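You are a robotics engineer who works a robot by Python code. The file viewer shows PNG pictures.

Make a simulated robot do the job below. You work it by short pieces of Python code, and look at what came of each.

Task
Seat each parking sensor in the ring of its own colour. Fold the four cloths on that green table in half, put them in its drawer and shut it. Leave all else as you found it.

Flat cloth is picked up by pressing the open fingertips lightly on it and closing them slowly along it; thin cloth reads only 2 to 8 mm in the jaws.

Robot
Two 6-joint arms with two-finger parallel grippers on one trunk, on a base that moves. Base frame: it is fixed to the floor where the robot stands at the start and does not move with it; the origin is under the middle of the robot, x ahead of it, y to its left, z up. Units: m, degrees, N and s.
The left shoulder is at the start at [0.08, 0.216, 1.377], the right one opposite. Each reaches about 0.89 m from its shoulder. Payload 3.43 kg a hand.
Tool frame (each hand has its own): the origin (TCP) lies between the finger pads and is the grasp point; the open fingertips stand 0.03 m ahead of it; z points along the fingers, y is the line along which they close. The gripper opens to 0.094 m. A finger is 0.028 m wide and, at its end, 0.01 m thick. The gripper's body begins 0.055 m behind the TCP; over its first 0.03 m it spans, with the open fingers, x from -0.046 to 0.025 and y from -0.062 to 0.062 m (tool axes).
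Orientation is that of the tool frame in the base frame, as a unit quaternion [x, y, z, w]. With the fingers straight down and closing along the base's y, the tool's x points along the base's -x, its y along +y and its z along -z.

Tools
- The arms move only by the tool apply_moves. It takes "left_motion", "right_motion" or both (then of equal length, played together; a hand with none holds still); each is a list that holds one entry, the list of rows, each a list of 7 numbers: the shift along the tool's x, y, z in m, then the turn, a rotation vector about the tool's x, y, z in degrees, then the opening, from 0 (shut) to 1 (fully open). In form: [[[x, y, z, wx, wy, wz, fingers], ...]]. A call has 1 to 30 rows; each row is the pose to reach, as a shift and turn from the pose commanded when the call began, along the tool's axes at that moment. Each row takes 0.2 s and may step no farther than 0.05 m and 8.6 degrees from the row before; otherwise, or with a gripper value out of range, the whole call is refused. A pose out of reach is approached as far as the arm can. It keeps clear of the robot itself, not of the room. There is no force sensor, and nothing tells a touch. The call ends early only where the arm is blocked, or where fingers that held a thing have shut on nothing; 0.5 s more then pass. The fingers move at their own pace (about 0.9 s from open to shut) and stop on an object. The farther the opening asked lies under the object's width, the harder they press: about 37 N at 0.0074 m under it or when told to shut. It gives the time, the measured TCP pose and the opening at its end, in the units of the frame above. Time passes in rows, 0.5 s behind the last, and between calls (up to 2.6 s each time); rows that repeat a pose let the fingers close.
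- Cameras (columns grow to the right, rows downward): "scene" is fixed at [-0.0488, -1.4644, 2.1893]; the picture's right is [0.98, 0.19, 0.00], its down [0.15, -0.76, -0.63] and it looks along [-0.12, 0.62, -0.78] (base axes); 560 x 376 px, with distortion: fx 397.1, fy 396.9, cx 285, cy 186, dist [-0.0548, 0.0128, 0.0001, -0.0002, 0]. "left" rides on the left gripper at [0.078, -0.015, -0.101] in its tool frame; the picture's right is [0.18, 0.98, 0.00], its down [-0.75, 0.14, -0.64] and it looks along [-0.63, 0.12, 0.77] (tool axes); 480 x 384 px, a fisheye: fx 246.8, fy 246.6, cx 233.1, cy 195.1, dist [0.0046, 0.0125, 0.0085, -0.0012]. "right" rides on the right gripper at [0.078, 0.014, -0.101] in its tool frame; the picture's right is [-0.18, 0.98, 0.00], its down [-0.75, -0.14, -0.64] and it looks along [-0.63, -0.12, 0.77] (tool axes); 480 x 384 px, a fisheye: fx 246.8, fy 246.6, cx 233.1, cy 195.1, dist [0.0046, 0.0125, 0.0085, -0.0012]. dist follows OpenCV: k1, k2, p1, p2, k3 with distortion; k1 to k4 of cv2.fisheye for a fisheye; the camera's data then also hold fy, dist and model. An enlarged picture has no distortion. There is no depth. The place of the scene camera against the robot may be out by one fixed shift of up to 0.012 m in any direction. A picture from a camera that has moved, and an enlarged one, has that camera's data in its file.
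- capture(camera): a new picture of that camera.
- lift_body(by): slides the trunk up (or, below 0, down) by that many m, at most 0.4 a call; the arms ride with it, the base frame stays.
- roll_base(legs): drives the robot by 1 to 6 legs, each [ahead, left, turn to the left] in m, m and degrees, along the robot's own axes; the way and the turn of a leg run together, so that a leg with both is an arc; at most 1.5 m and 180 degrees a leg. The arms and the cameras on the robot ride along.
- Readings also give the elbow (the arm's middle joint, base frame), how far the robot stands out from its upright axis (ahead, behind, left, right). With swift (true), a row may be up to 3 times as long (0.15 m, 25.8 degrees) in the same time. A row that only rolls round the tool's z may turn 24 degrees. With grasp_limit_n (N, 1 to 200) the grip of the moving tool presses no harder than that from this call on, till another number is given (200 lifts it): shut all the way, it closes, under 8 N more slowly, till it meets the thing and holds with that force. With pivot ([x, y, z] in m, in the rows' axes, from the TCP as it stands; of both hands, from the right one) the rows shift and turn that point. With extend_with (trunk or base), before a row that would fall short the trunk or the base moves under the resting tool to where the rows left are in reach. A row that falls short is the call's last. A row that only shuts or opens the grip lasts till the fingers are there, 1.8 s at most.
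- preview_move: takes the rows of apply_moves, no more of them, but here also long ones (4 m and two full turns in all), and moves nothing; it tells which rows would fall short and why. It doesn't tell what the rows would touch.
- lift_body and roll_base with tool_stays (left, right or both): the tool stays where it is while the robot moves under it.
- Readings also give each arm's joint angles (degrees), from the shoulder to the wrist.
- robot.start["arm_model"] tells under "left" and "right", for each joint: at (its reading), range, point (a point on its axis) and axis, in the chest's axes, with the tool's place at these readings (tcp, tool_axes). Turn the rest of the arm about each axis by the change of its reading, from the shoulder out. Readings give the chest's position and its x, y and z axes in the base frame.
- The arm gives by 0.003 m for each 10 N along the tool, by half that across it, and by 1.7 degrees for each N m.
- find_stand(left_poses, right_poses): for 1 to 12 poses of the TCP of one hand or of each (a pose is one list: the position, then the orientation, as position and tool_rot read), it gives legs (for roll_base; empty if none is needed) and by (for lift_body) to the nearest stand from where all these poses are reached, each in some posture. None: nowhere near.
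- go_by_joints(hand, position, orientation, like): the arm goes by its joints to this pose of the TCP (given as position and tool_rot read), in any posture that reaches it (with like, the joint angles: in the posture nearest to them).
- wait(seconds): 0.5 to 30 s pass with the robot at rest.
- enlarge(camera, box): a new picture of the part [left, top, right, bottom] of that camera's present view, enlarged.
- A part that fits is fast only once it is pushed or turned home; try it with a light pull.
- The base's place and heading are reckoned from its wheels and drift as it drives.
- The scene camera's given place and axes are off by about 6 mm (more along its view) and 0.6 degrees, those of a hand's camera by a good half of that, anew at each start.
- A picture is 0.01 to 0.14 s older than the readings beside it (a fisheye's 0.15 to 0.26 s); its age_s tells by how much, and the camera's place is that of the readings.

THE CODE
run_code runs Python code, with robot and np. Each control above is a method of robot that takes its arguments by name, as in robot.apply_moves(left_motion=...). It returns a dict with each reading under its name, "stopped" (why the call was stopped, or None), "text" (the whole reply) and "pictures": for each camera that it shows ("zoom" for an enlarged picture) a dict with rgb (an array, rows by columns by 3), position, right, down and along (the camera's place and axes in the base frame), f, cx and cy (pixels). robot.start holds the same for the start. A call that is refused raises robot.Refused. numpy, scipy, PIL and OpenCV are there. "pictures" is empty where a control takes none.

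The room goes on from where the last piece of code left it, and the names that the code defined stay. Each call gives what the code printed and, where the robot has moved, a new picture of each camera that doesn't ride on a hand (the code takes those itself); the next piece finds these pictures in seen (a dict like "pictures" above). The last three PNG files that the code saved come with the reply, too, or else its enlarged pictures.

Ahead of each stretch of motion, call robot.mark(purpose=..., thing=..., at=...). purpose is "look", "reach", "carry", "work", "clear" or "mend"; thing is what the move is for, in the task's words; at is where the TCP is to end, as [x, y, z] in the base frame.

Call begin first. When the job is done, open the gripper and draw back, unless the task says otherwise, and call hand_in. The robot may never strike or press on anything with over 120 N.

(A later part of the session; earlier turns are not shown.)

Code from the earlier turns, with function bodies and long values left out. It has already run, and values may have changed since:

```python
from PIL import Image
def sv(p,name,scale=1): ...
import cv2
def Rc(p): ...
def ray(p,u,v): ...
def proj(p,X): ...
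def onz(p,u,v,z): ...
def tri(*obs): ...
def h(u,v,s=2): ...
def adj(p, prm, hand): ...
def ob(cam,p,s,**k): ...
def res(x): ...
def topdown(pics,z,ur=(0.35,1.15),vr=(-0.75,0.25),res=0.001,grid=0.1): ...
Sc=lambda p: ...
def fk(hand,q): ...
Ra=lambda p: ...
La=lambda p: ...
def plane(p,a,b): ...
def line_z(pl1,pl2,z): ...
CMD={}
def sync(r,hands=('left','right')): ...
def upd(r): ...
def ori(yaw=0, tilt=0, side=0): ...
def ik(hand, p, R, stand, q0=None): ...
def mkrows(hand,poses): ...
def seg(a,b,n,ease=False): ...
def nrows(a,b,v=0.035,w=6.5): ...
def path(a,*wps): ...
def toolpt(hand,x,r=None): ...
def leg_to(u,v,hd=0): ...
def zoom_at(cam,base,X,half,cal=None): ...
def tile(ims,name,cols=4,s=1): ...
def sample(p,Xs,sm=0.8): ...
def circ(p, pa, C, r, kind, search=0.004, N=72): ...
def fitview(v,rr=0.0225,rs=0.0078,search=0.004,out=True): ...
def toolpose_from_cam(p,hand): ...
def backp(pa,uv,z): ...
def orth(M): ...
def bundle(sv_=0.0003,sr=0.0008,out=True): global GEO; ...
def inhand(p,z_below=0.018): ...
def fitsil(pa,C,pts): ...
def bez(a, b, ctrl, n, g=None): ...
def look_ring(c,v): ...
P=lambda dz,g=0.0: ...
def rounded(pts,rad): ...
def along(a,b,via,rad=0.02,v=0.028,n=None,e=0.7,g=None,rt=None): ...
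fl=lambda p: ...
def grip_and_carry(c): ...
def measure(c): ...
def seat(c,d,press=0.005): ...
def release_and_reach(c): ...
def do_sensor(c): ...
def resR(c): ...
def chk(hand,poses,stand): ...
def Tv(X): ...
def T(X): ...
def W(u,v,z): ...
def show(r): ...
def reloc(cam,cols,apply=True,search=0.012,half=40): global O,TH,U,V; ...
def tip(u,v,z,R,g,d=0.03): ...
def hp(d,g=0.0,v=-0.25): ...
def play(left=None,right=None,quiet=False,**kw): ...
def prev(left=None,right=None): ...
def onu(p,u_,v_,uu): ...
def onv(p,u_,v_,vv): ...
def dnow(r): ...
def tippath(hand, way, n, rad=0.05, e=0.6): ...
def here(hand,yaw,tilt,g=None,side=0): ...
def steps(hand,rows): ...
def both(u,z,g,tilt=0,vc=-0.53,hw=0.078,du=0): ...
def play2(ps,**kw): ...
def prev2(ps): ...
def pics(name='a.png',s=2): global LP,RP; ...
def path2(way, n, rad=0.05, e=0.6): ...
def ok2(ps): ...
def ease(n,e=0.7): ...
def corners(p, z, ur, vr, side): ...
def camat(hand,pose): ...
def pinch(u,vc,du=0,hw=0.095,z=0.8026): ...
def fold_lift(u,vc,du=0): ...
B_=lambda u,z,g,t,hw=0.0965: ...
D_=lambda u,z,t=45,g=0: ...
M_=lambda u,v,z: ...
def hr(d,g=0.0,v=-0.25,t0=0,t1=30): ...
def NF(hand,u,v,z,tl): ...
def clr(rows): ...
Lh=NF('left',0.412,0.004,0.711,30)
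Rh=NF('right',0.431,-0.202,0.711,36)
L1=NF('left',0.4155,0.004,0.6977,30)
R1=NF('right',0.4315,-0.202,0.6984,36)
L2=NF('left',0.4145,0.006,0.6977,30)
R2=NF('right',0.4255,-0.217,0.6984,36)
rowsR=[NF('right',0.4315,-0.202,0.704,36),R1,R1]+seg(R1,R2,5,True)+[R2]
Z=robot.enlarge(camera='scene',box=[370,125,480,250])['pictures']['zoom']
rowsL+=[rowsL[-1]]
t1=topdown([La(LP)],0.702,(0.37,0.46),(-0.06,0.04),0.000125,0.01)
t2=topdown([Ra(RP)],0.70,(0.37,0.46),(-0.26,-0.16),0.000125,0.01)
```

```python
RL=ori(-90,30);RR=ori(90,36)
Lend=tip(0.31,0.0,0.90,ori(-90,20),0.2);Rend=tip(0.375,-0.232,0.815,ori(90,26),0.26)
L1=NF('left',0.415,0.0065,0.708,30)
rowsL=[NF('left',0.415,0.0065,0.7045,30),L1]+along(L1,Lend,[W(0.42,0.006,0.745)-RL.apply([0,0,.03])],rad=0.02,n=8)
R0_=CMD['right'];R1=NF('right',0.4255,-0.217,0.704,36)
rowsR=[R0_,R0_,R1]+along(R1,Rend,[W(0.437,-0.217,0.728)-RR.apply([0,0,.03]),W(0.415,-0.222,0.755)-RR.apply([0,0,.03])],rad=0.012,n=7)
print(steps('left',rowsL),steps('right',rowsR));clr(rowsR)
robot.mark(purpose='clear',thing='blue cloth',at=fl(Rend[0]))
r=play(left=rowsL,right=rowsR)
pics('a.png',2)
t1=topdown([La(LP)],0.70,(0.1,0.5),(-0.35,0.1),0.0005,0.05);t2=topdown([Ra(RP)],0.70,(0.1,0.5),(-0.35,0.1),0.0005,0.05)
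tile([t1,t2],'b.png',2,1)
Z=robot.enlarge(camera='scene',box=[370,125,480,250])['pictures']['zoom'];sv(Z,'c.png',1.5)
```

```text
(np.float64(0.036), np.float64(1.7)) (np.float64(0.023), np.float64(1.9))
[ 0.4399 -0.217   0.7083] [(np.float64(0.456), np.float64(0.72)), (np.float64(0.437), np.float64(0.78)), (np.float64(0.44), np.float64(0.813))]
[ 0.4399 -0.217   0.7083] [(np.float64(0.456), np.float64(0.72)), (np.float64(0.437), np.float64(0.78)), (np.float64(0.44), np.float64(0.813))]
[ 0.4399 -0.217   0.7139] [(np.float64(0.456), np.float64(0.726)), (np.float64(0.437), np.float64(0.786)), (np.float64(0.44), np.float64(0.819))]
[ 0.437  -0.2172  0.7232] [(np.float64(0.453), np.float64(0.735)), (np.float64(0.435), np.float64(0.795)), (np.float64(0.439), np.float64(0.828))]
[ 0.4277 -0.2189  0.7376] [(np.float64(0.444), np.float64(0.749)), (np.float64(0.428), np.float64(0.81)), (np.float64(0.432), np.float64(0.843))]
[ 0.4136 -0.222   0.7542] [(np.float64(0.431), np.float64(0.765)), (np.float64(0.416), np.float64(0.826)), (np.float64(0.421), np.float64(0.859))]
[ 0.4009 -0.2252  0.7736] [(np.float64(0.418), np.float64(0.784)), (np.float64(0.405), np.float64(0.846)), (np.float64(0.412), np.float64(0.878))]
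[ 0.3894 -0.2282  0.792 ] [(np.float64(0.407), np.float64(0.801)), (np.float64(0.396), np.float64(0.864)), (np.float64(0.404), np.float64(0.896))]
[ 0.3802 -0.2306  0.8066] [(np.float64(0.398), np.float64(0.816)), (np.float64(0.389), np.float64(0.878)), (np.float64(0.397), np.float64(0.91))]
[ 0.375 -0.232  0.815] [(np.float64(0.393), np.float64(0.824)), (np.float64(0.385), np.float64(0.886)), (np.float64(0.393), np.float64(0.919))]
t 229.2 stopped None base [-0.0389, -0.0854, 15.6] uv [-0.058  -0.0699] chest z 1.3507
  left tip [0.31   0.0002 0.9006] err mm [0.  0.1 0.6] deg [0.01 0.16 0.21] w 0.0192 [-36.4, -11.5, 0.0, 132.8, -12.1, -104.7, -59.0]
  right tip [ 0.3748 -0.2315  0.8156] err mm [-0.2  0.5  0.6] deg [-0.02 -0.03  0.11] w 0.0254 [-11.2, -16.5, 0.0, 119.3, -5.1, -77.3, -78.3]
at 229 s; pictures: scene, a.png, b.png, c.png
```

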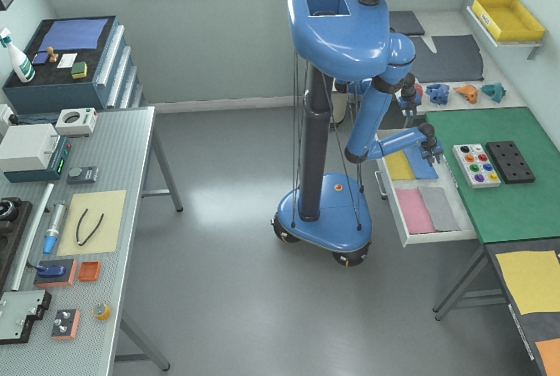

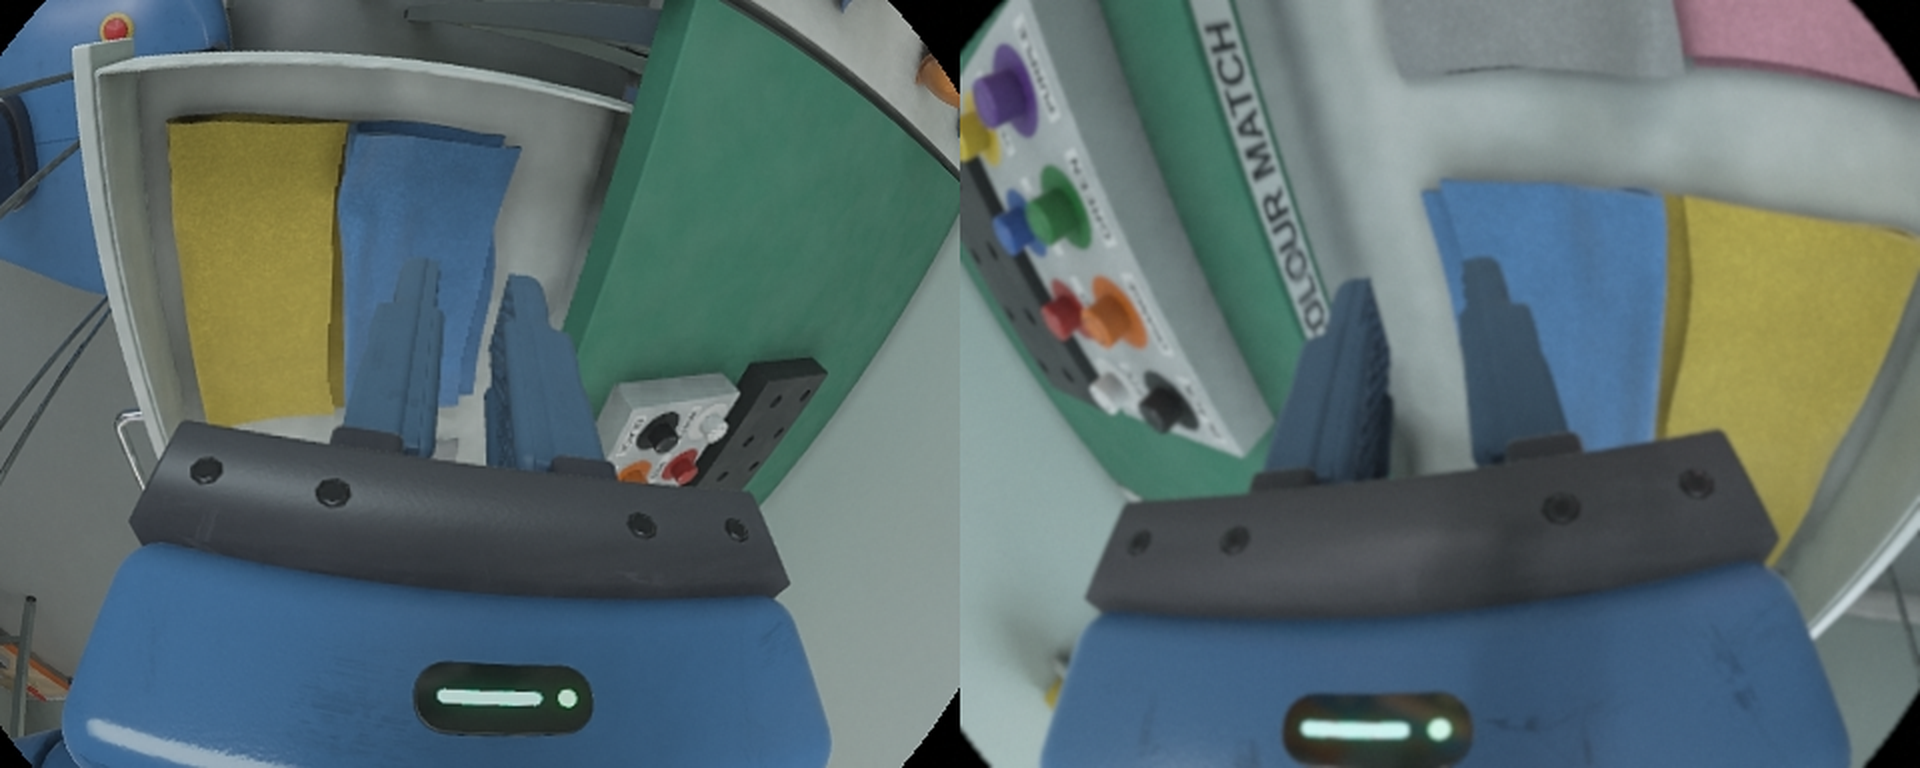

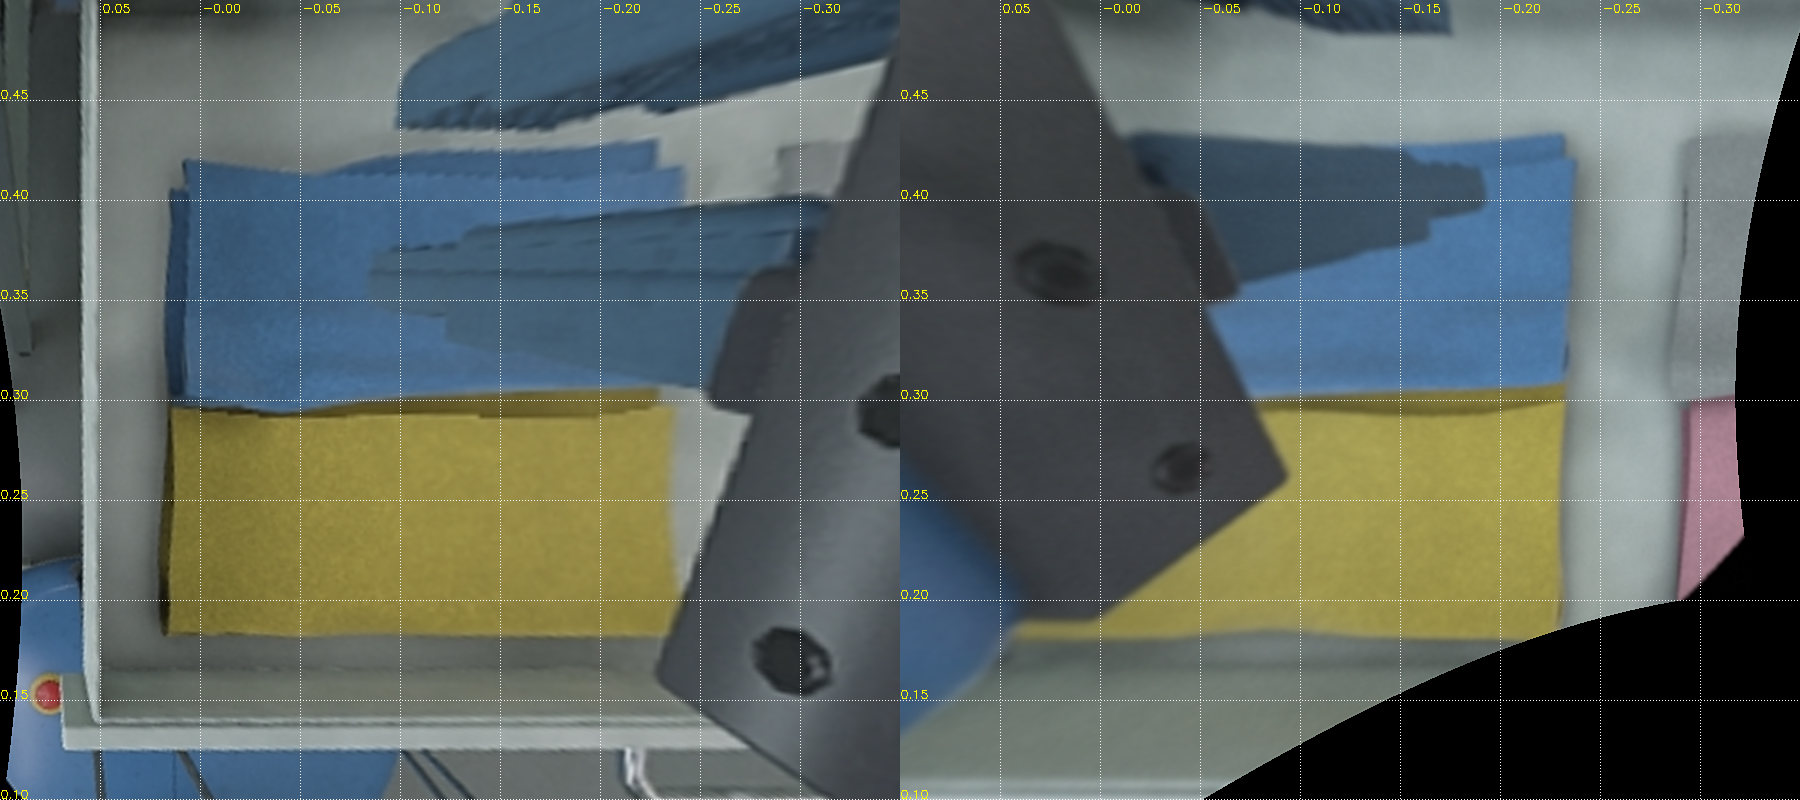

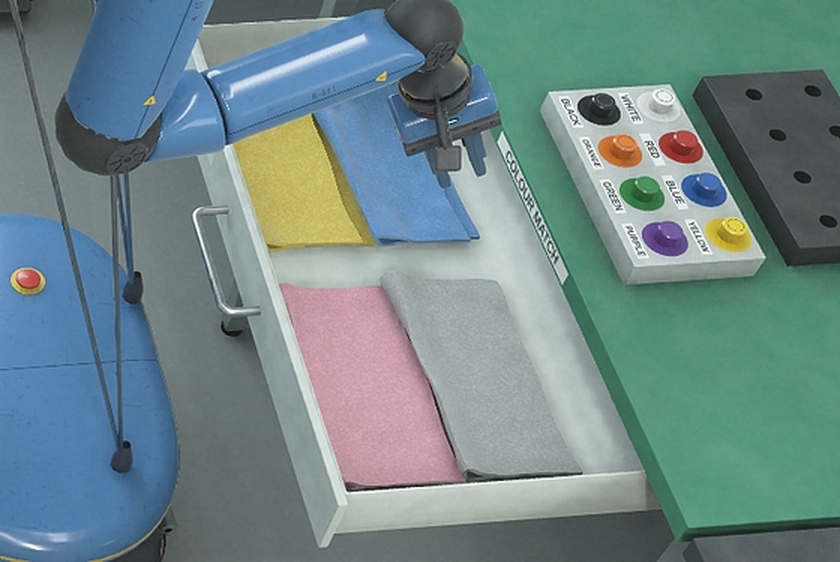

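```python
print(T(onz(La(LP),118/2,428/2,0.729)),T(onz(La(LP),133/2,470/2,0.729)))
HV=-0.252
hov=tip(0.116,HV,0.785,ori(90,0),0.33)
rowsH=along(CMD['right'],hov,[W(0.135,HV,0.83)+[0,0,0.03]],rad=0.04,n=10)
print(steps('right',rowsH))
for p,R,g in rowsH: print(T(p+R.apply([0,0,.03])))
r=prev(right=rowsH+[hr(0.301,0.33,HV),hr(0.2,0,HV),hr(0.1,0,HV),hr(0,0,HV)])
```

```text
[ 0.1153 -0.2005  0.729 ] [ 0.1132 -0.2515  0.729 ]
(np.float64(0.036), np.float64(3.5))
[ 0.3612 -0.2332  0.8158]
[ 0.3381 -0.2351  0.8171]
[ 0.3079 -0.2376  0.8188]
[ 0.2731 -0.2406  0.8209]
[ 0.2359 -0.2437  0.8233]
[ 0.1986 -0.2468  0.8258]
[ 0.1637 -0.2497  0.8267]
[ 0.1362 -0.2515  0.815 ]
[ 0.122  -0.252   0.7971]
[ 0.116 -0.252  0.785]
every row is in reach
at 229 s; pictures: scene
```

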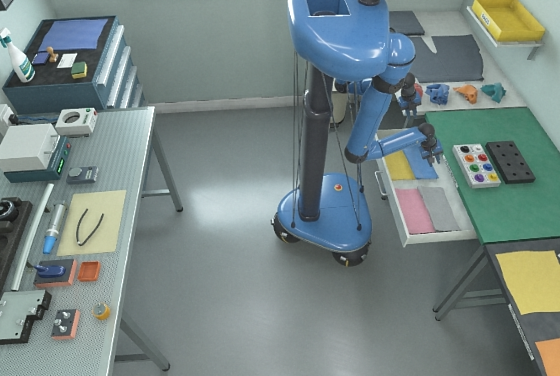

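```python
robot.mark(purpose='reach',thing='drawer handle',at=fl(hr(0.301,0.33,HV)[0]))
r=play(right=rowsH)
pics('a.png',2)
t2=topdown([Ra(RP)],0.729,(0.06,0.20),(-0.36,-0.16),0.0002,0.01);t3=topdown([Ra(RP)],0.772,(0.06,0.20),(-0.36,-0.16),0.0002,0.01)
tile([t2,t3],'b.png',2,1)
```

```text
t 231.7 stopped None base [-0.0389, -0.0854, 15.6] uv [-0.058  -0.0699] chest z 1.3507
  left tip [0.31   0.0002 0.9006] err mm [0.  0.1 0.6] deg [0.01 0.16 0.21] w 0.0192 [-36.4, -11.5, 0.0, 132.8, -12.1, -104.6, -59.0]
  right tip [ 0.1156 -0.2505  0.7849] err mm [-0.5  1.4 -0.1] deg [ 0.18 -0.14  0.17] w 0.0314 [-18.8, -43.7, 0.0, 132.6, 0.1, -88.6, -70.7]
at 232 s; pictures: scene, a.png, b.png
```

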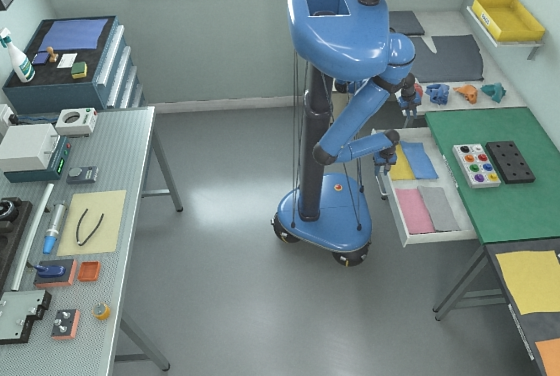

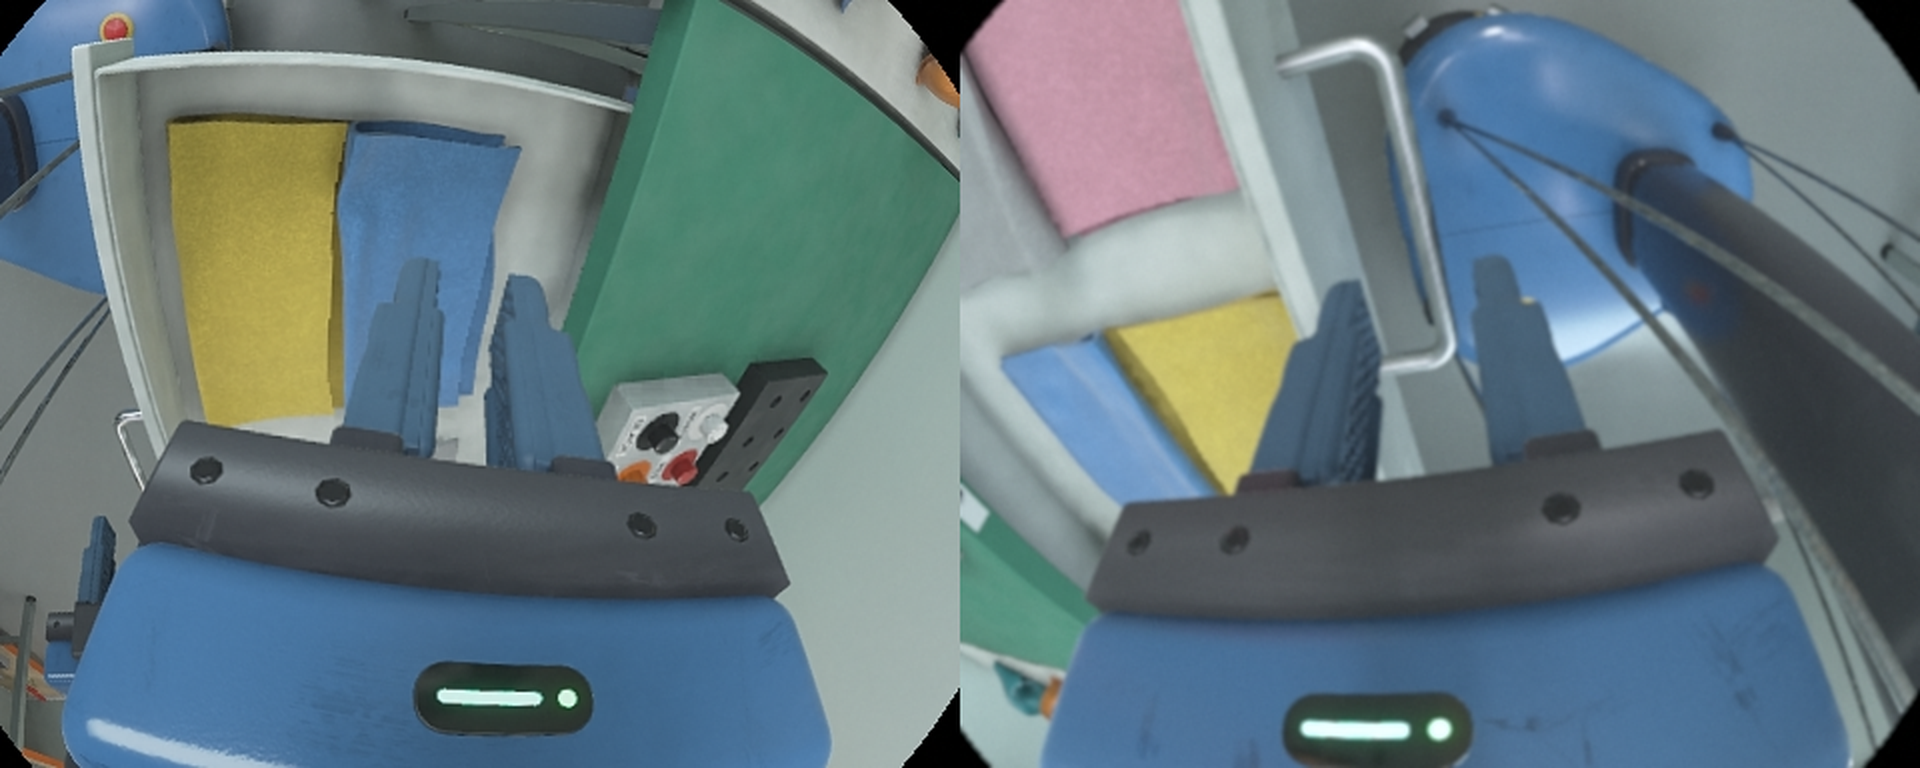

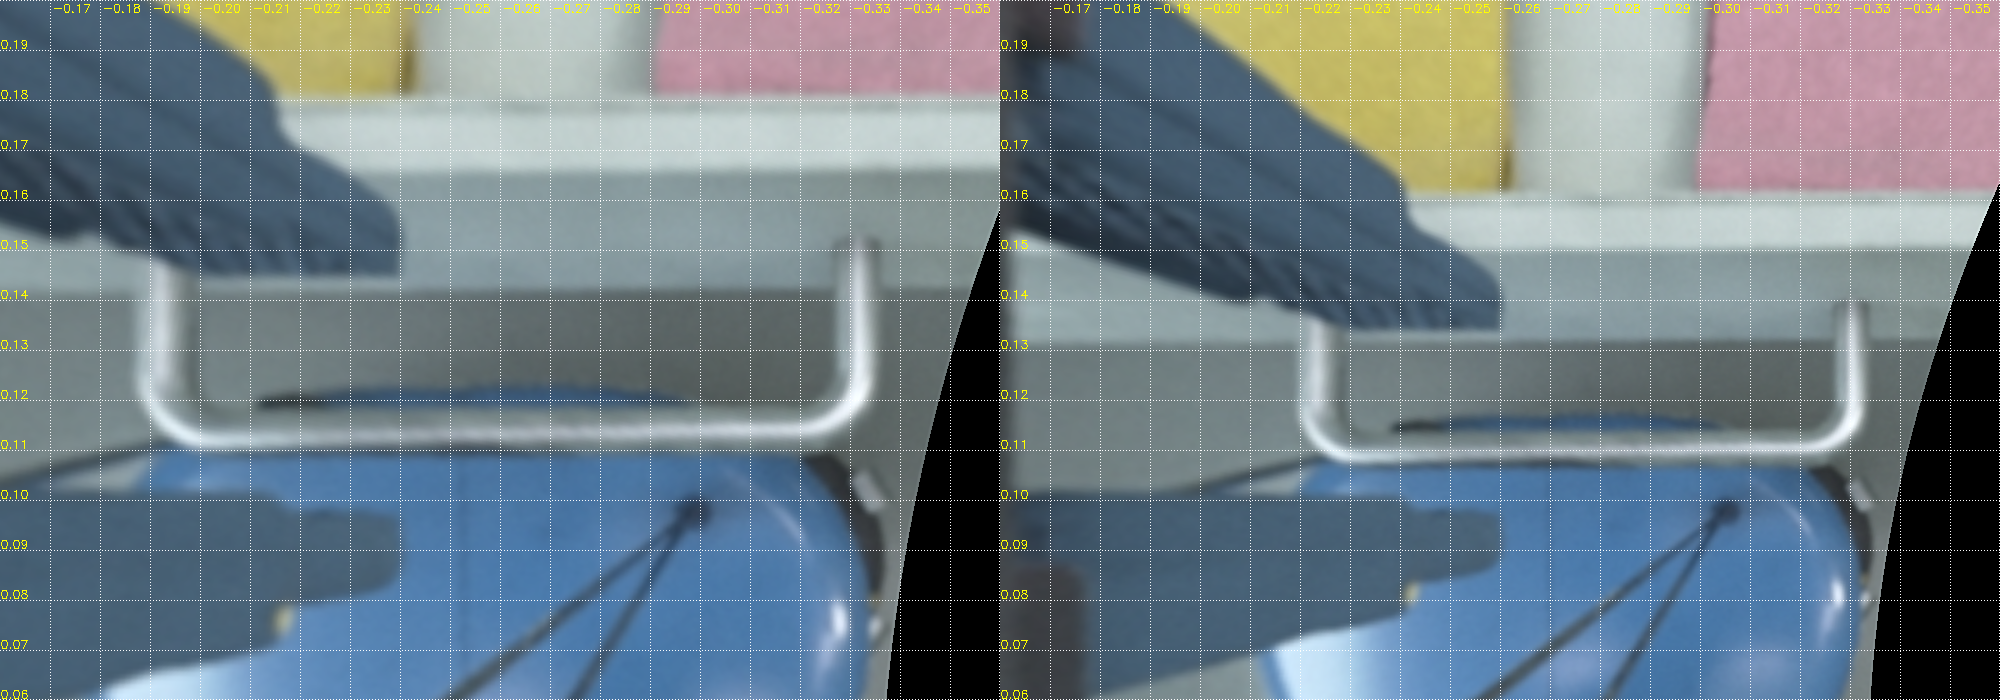

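```python
def hb(u,g,z=0.729): return tip(u,HV,z,ori(90,float(np.clip(30*(u-0.114)/0.29,0,30))),g,0.016)
G=hb(0.1138,0.27)
rows=seg(CMD['right'],G,5,True)
rows=[(p,R,0.27) for p,R,g in rows]+[hb(0.1138,0.0)]
robot.mark(purpose='reach',thing='drawer handle',at=fl(G[0]))
r=play(right=rows,grasp_limit_n=20)
if not r.get('bad') and 0.004<r['right_gripper_width']<0.013:
    us=[0.1138+(0.409-0.1138)*t for t in ease(14,0.85)]+[0.412,0.4145]
    rows=[hb(u,0.0) for u in us];print(steps('right',rows))
    robot.mark(purpose='work',thing='drawer',at=fl(rows[-1][0]))
    r=play(right=rows+[rows[-1]])
pics('a.png',2)
Z=robot.enlarge(camera='scene',box=[390,125,500,250])['pictures']['zoom'];sv(Z,'c.png',1.5)
```

```text
t 234.4 stopped None base [-0.0388, -0.0854, 15.6] uv [-0.0579 -0.07  ] chest z 1.3507
  left tip [0.3103 0.     0.9005] err mm [ 0.3 -0.1  0.5] deg [0.01 0.16 0.21] w 0.0192 [-36.4, -11.5, 0.0, 132.8, -12.1, -104.6, -59.0]
  right tip [ 0.1147 -0.2504  0.7148] err mm [ 0.7  1.5 -0.2] deg [ 0.43 -0.19 -0.4 ] w 0.0098 [-19.3, -41.2, 0.0, 118.9, 0.1, -77.2, -70.7]
(np.float64(0.029), np.float64(3.1))
t 238.0 stopped None base [-0.0389, -0.0853, 15.6] uv [-0.058  -0.0698] chest z 1.3506
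  left tip [0.3096 0.001  0.9005] err mm [-0.4  1.   0.5] deg [0.01 0.16 0.21] w 0.0192 [-36.4, -11.6, 0.0, 132.8, -12.1, -104.6, -59.0]
  right tip [ 0.4218 -0.2501  0.7163] err mm [ 0.3  1.8 -0.6] deg [-0.04 -0.22 -0.39] w 0.0098 [-5.8, -11.1, 0.0, 95.4, -3.5, -54.5, -82.9]
at 238 s; pictures: scene, a.png, c.png
```

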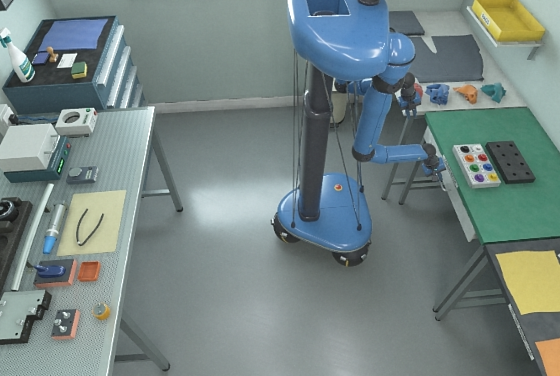

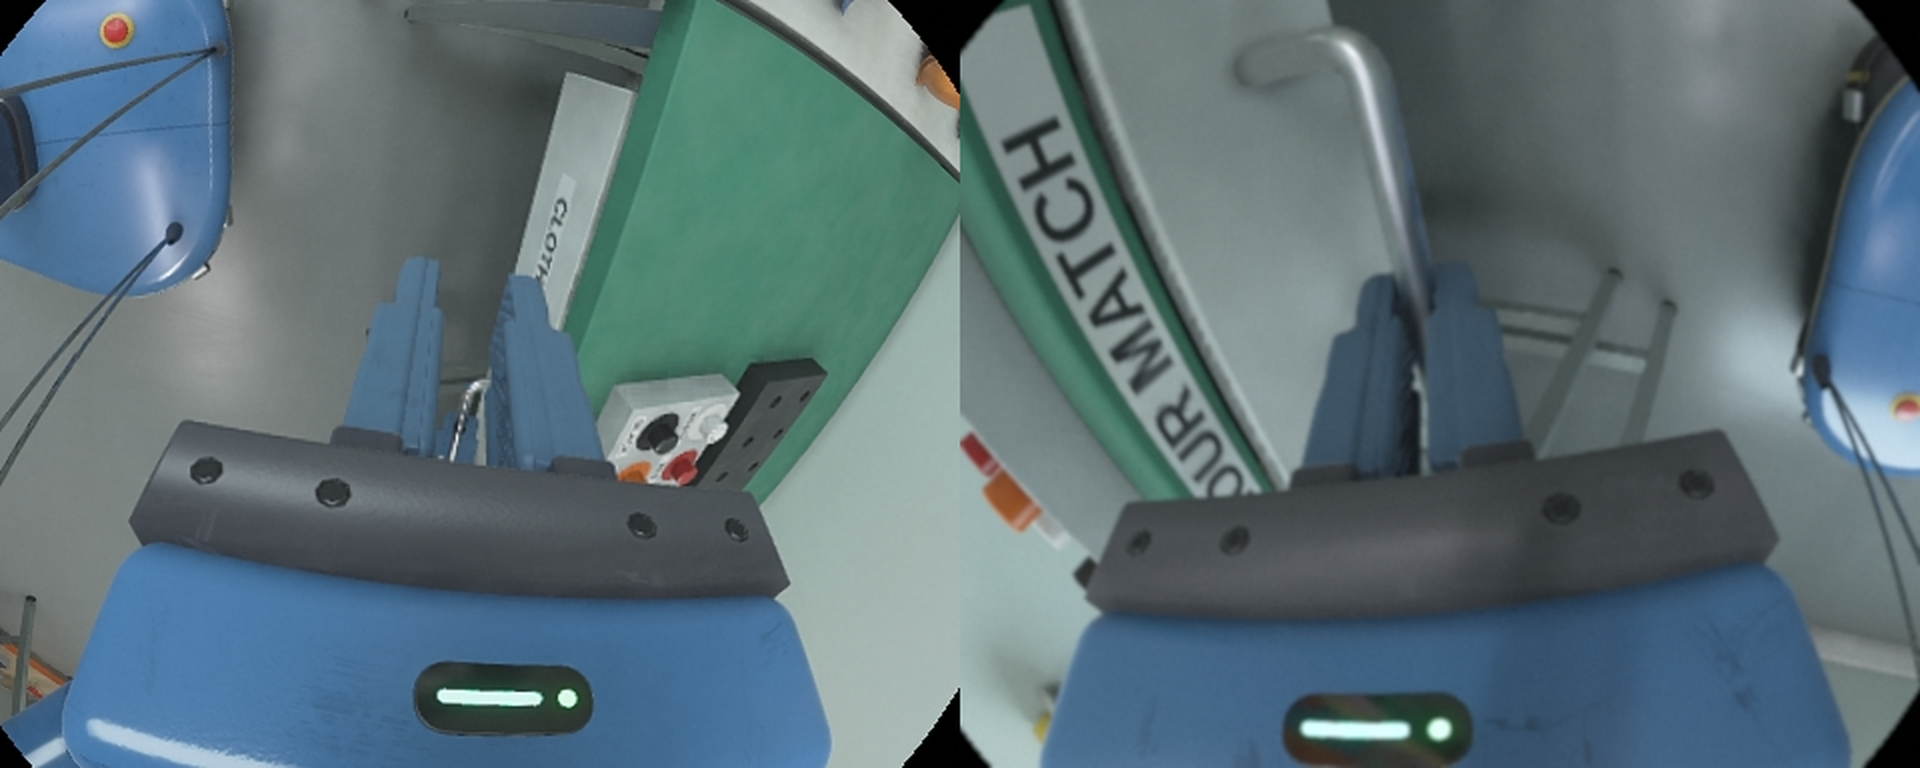

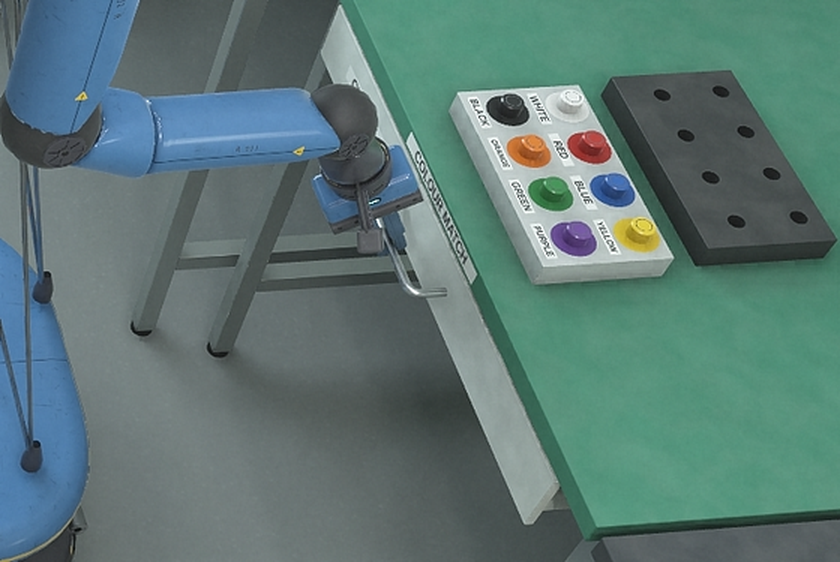

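```python
robot.mark(purpose='work',thing='drawer',at=fl(hb(0.418,0)[0]))
r=play(right=[hb(0.4165,0.0),hb(0.418,0.0),hb(0.418,0.0)])
S0=robot.start['pictures']['scene']['rgb'];S1=robot.capture(camera='scene')['pictures']['scene']['rgb']
tile([S0[170:255,435:500],S1[170:255,435:500]],'a.png',2,10)
```

```text
t 238.6 stopped None base [-0.039, -0.0854, 15.6] uv [-0.0581 -0.0699] chest z 1.3507
  left tip [0.309  0.001  0.9007] err mm [-1.   0.9  0.7] deg [0.01 0.16 0.21] w 0.0192 [-36.4, -11.6, 0.0, 132.8, -12.1, -104.6, -59.0]
  right tip [ 0.4234 -0.2502  0.7163] err mm [-1.6  1.7 -0.6] deg [-0.04 -0.22 -0.39] w 0.0098 [-5.8, -10.7, 0.0, 95.0, -3.5, -54.6, -83.0]
at 239 s; pictures: scene, a.png
```

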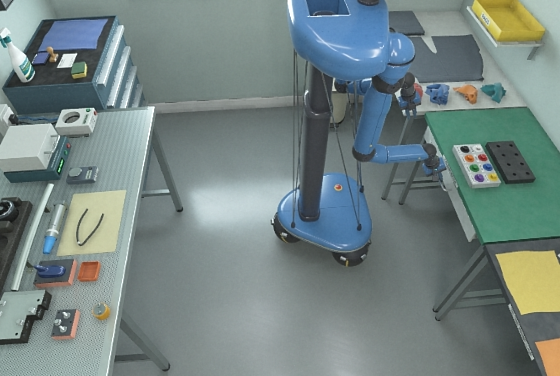

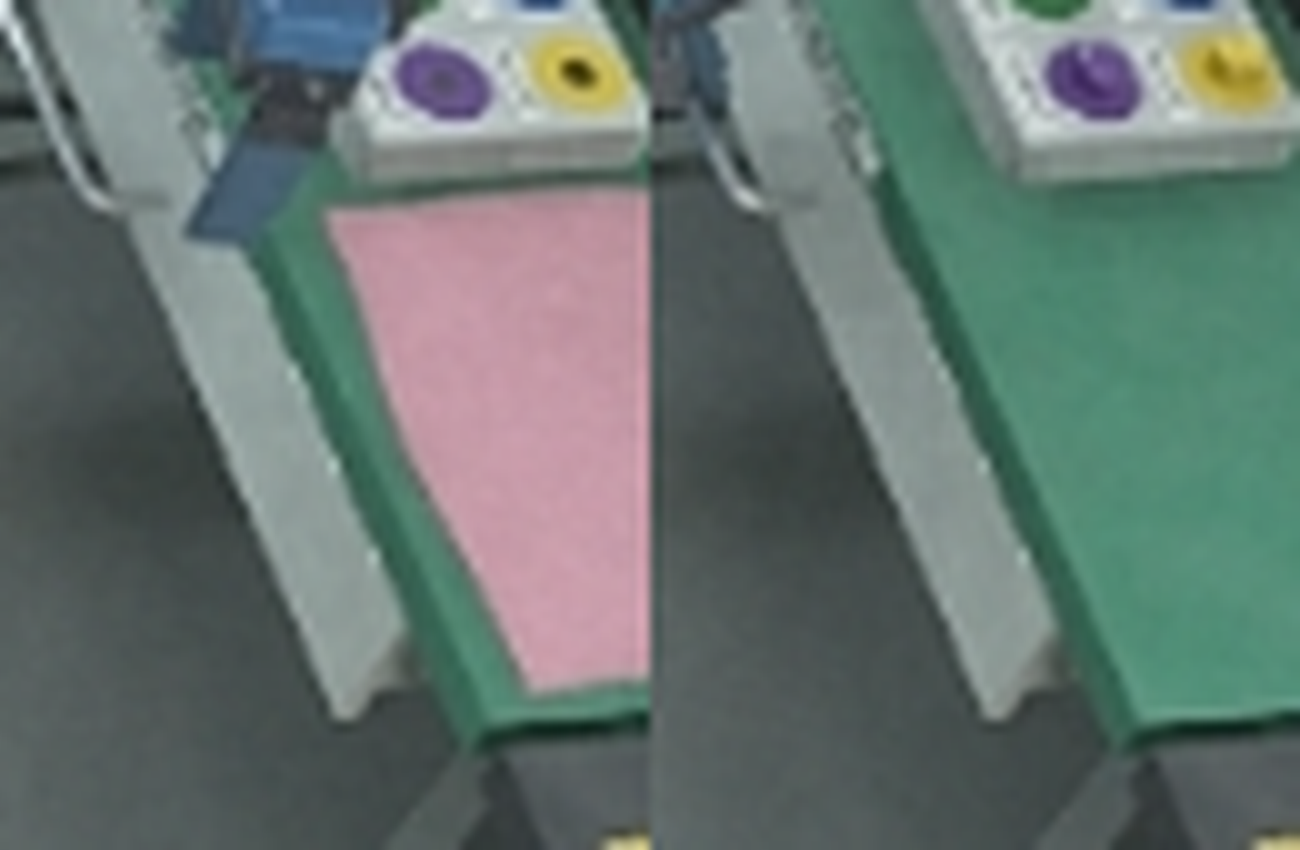

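```python
A=hb(0.4162,0.27);Rr=A[1]
B=(A[0]-Rr.apply([0,0,0.045]),Rr,0.27)
E=tip(0.27,-0.275,0.89,ori(90,14),1.0)
rowsR=along(A,E,[A[0]-Rr.apply([0,0,0.065])],rad=0.03,n=9,g=lambda t:0.27+0.73*np.clip((t-0.4)/0.5,0,1),rt=lambda t:(t-0.25)/0.75)
EL=tip(0.27,0.03,0.905,ori(-90,12),1.0)
rowsL=seg(CMD['left'],EL,9,True)
for p,R,g in rowsR: print(T(p+R.apply([0,0,.03])),round(g,2))
print(steps('right',rowsR),steps('left',rowsL))
pv=prev(left=[CMD['left']]+rowsL,right=[A]+rowsR)
if 'every row is in reach' in pv['text']:
    robot.mark(purpose='clear',thing='drawer',at=fl(E[0]))
    r=play(right=[A])
    print(r['right_gripper_width'])
    if r['right_gripper_width']>0.02:
        r=play(left=rowsL,right=rowsR)
    pics('a.png',2)
    S1=robot.capture(camera='scene')['pictures']['scene']['rgb']
    tile([S0,S1],'b.png',2,1.7)
    Z=robot.enlarge(camera='scene',box=[410,125,520,250])['pictures']['zoom'];sv(Z,'c.png',1.7)
```

```text
[ 0.4166 -0.252   0.7283] 0.27
[ 0.4053 -0.252   0.7479] 0.27
[ 0.3889 -0.2531  0.7721] 0.27
[ 0.3662 -0.2566  0.7965] 0.31
[ 0.3412 -0.2614  0.8207] 0.53
[ 0.3172 -0.266   0.844 ] 0.74
[ 0.296  -0.27    0.8646] 0.92
[ 0.2796 -0.2732  0.8806] 1.0
[ 0.27  -0.275  0.89 ] 1.0
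(np.float64(0.035), np.float64(3.2)) (np.float64(0.007), np.float64(1.1))
every row is in reach
t 240.2 stopped None base [-0.0389, -0.0854, 15.6] uv [-0.058  -0.0699] chest z 1.3507
  left tip [0.3096 0.0004 0.9005] err mm [-0.4  0.4  0.5] deg [0.01 0.16 0.21] w 0.0192 [-36.4, -11.6, 0.0, 132.8, -12.1, -104.6, -59.0]
  right tip [ 0.4224 -0.2509  0.7178] err mm [-0.8  1.2  0.9] deg [-0.09  0.06  0.05] w 0.0259 [-6.0, -10.9, 0.0, 95.6, -3.9, -54.9, -82.1]
0.0259
t 243.1 stopped None base [-0.0389, -0.0854, 15.6] uv [-0.058  -0.0699] chest z 1.3507
  left tip [0.2697 0.0307 0.9054] err mm [-0.2  0.7  0.5] deg [0.11 0.11 0.1 ] w 0.0941 [-31.5, -14.4, 0.0, 138.0, -6.8, -113.2, -62.2]
  right tip [ 0.2697 -0.2739  0.89  ] err mm [-0.5  1.1 -0. ] deg [0.34 0.07 0.29] w 0.0941 [-2.2, -24.0, 0.0, 141.4, -0.7, -103.2, -87.4]
at 243 s; pictures: scene, a.png, b.png, c.png
```

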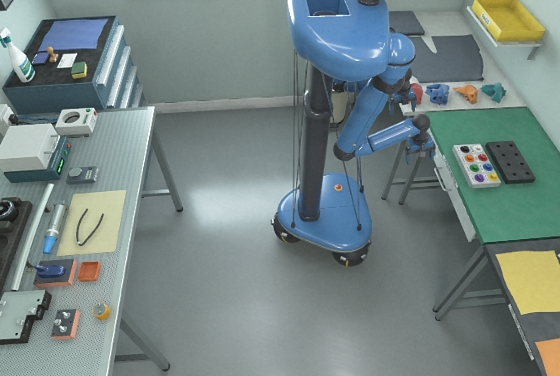

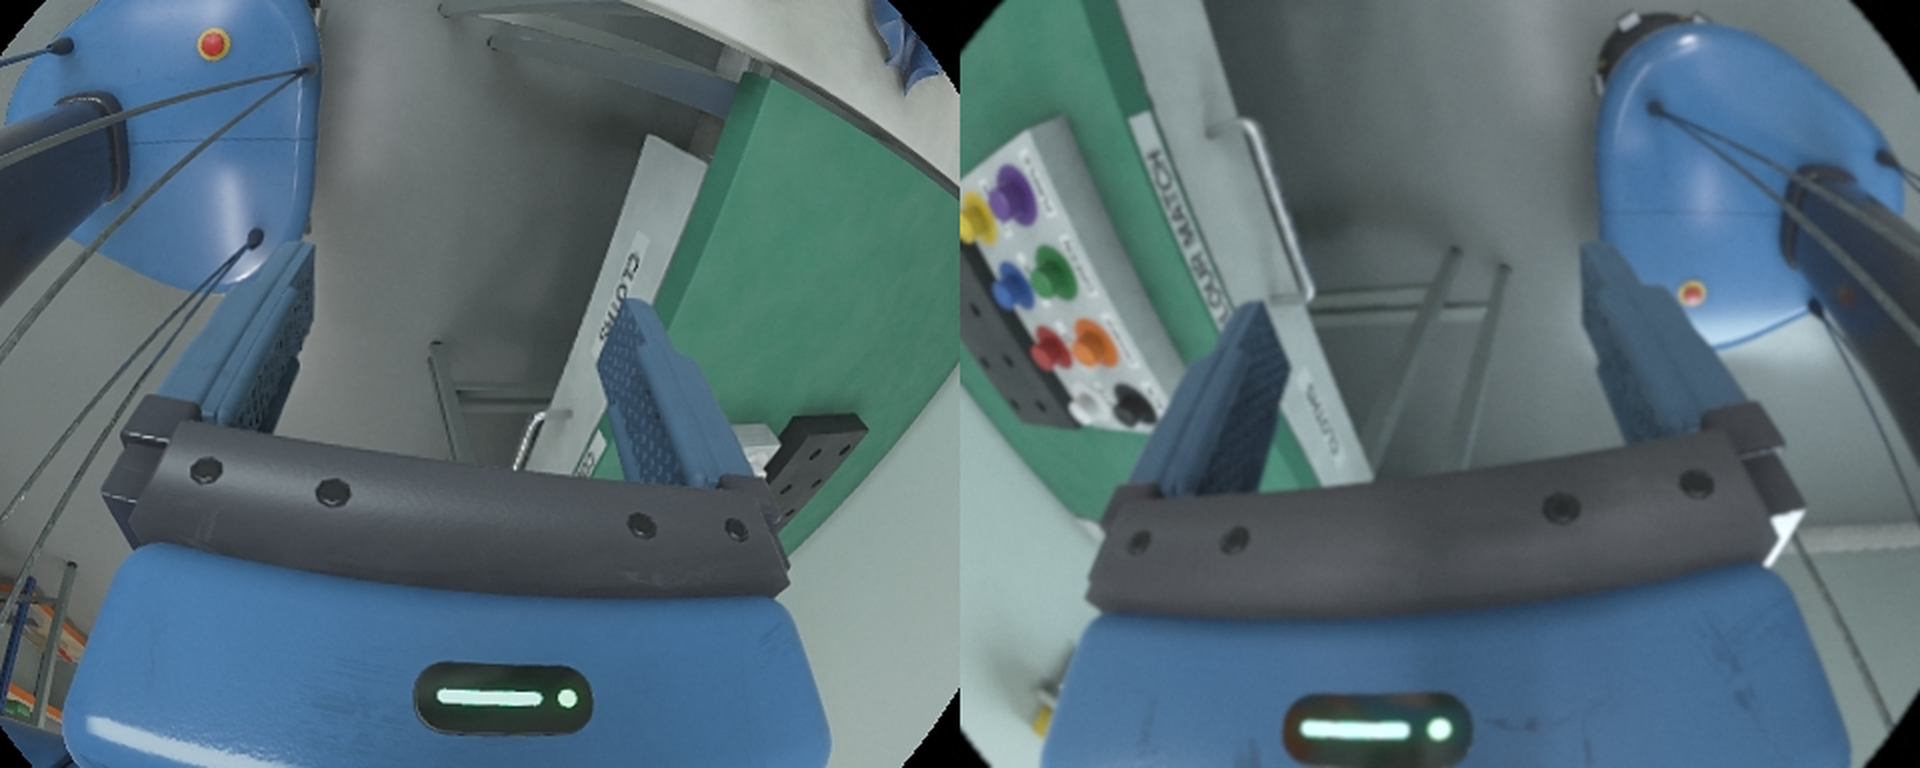

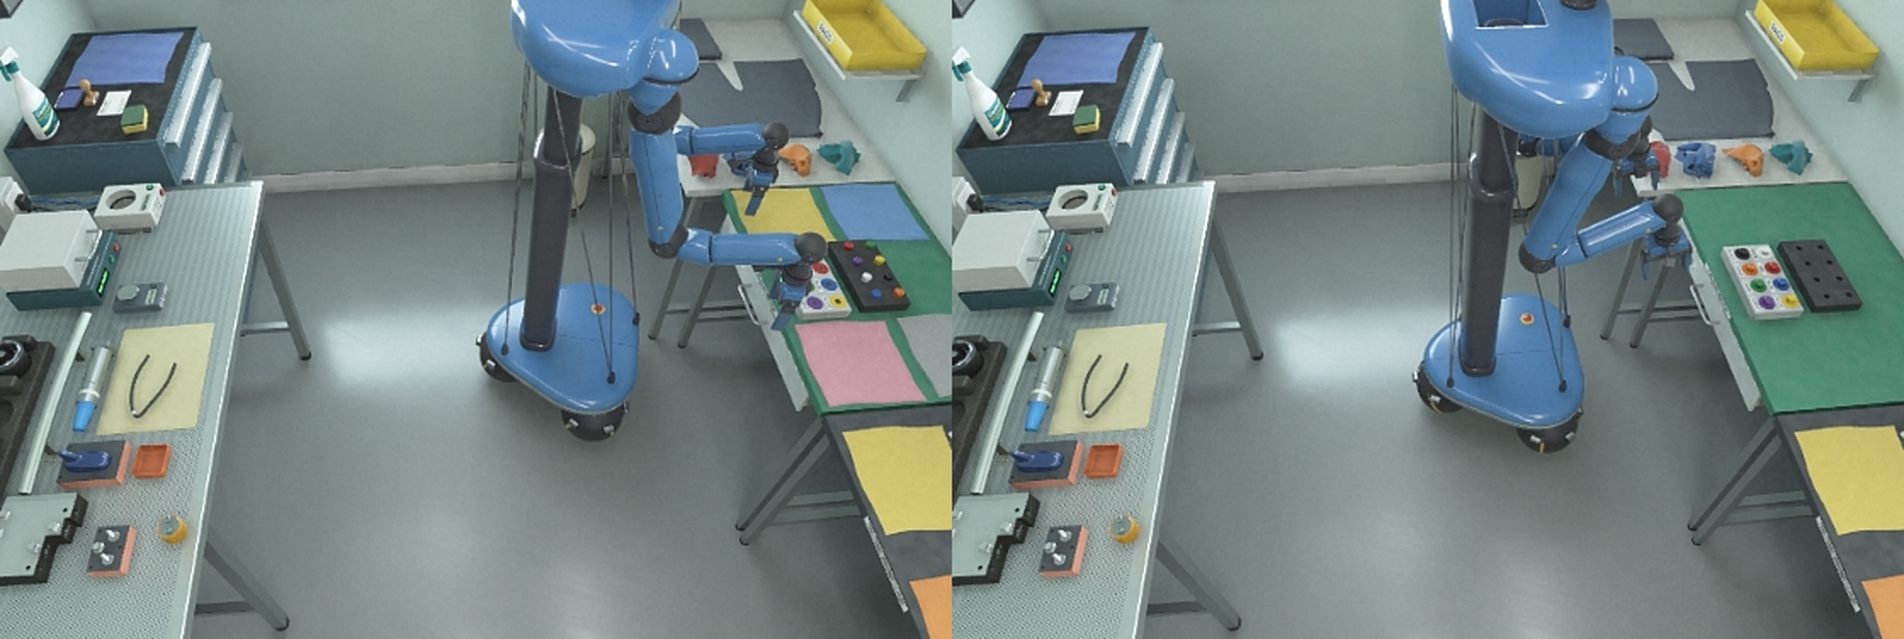

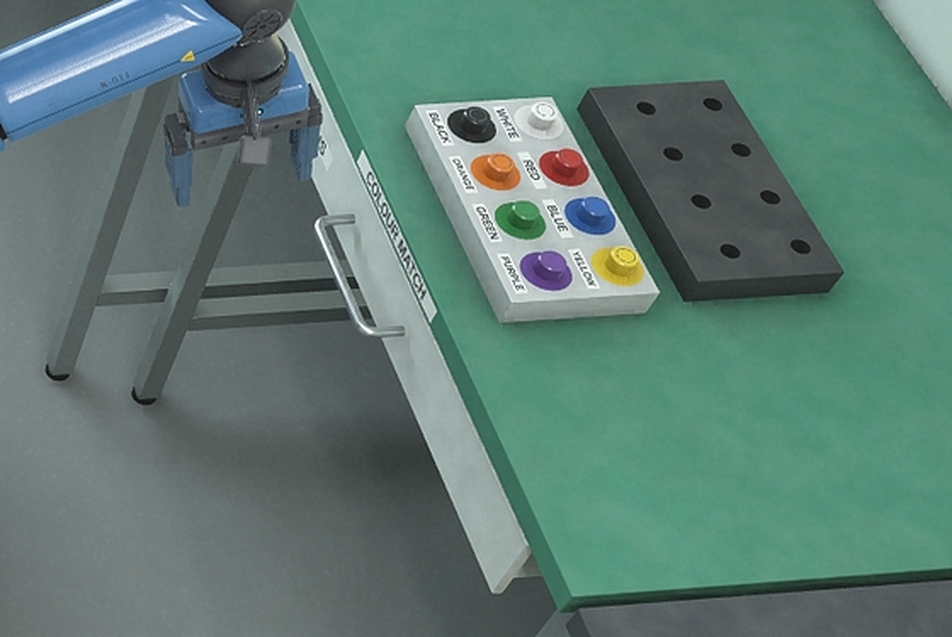

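```python
S1=robot.capture(camera='scene')['pictures']['scene']['rgb']
tile([S0[170:255,435:500],S1[170:255,435:500]],'a.png',2,8)
d=np.abs(cv2.GaussianBlur(S0.astype(np.float32),(0,0),1)-cv2.GaussianBlur(S1.astype(np.float32),(0,0),1)).max(2)
Image.fromarray(np.clip(d*4,0,255).astype(np.uint8)).resize((1120,752)).save('b.png')
```

```text
at 243 s; pictures: a.png, b.png
```

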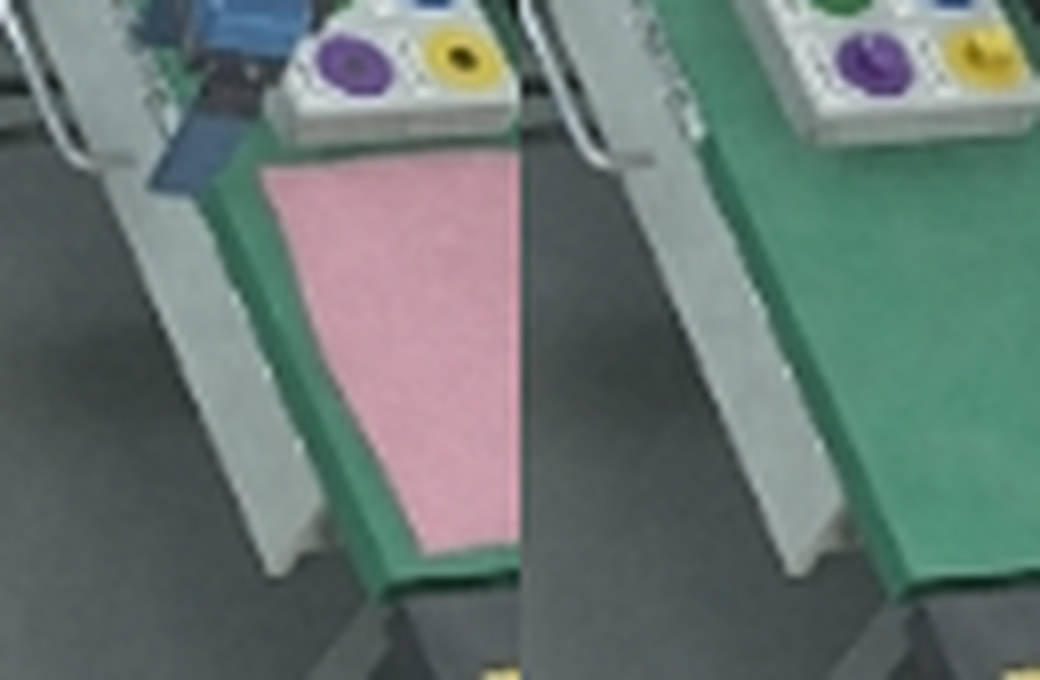

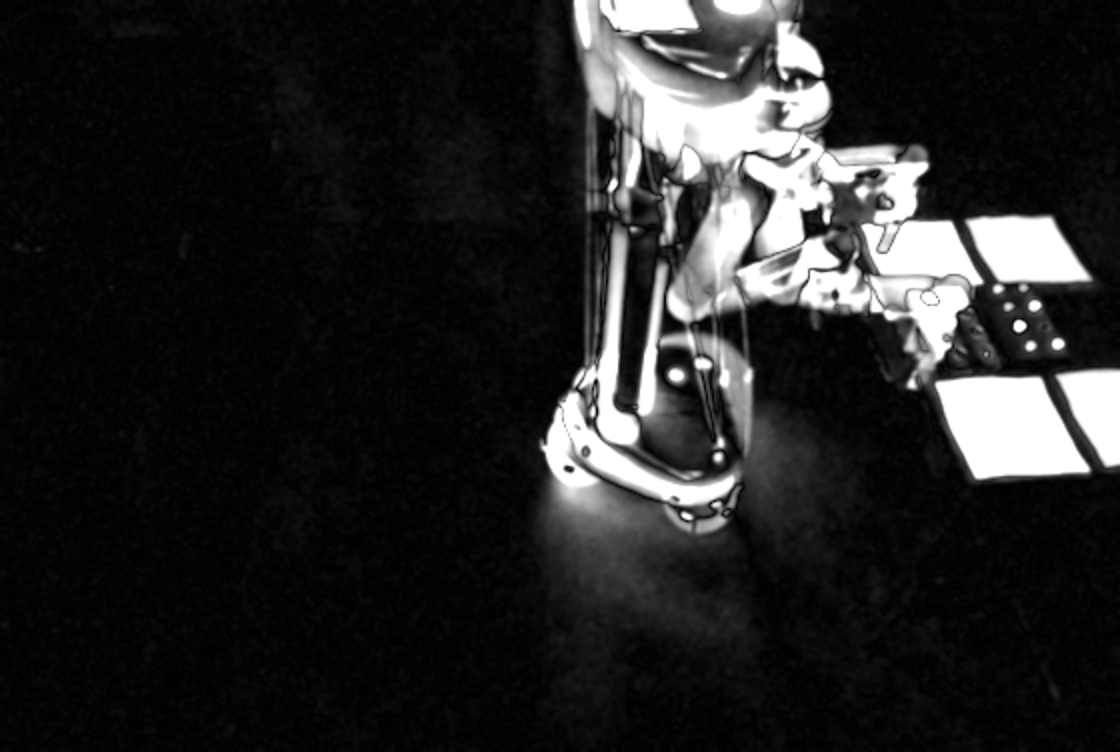

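Request:
hand_in()

```text
Handed in.
```

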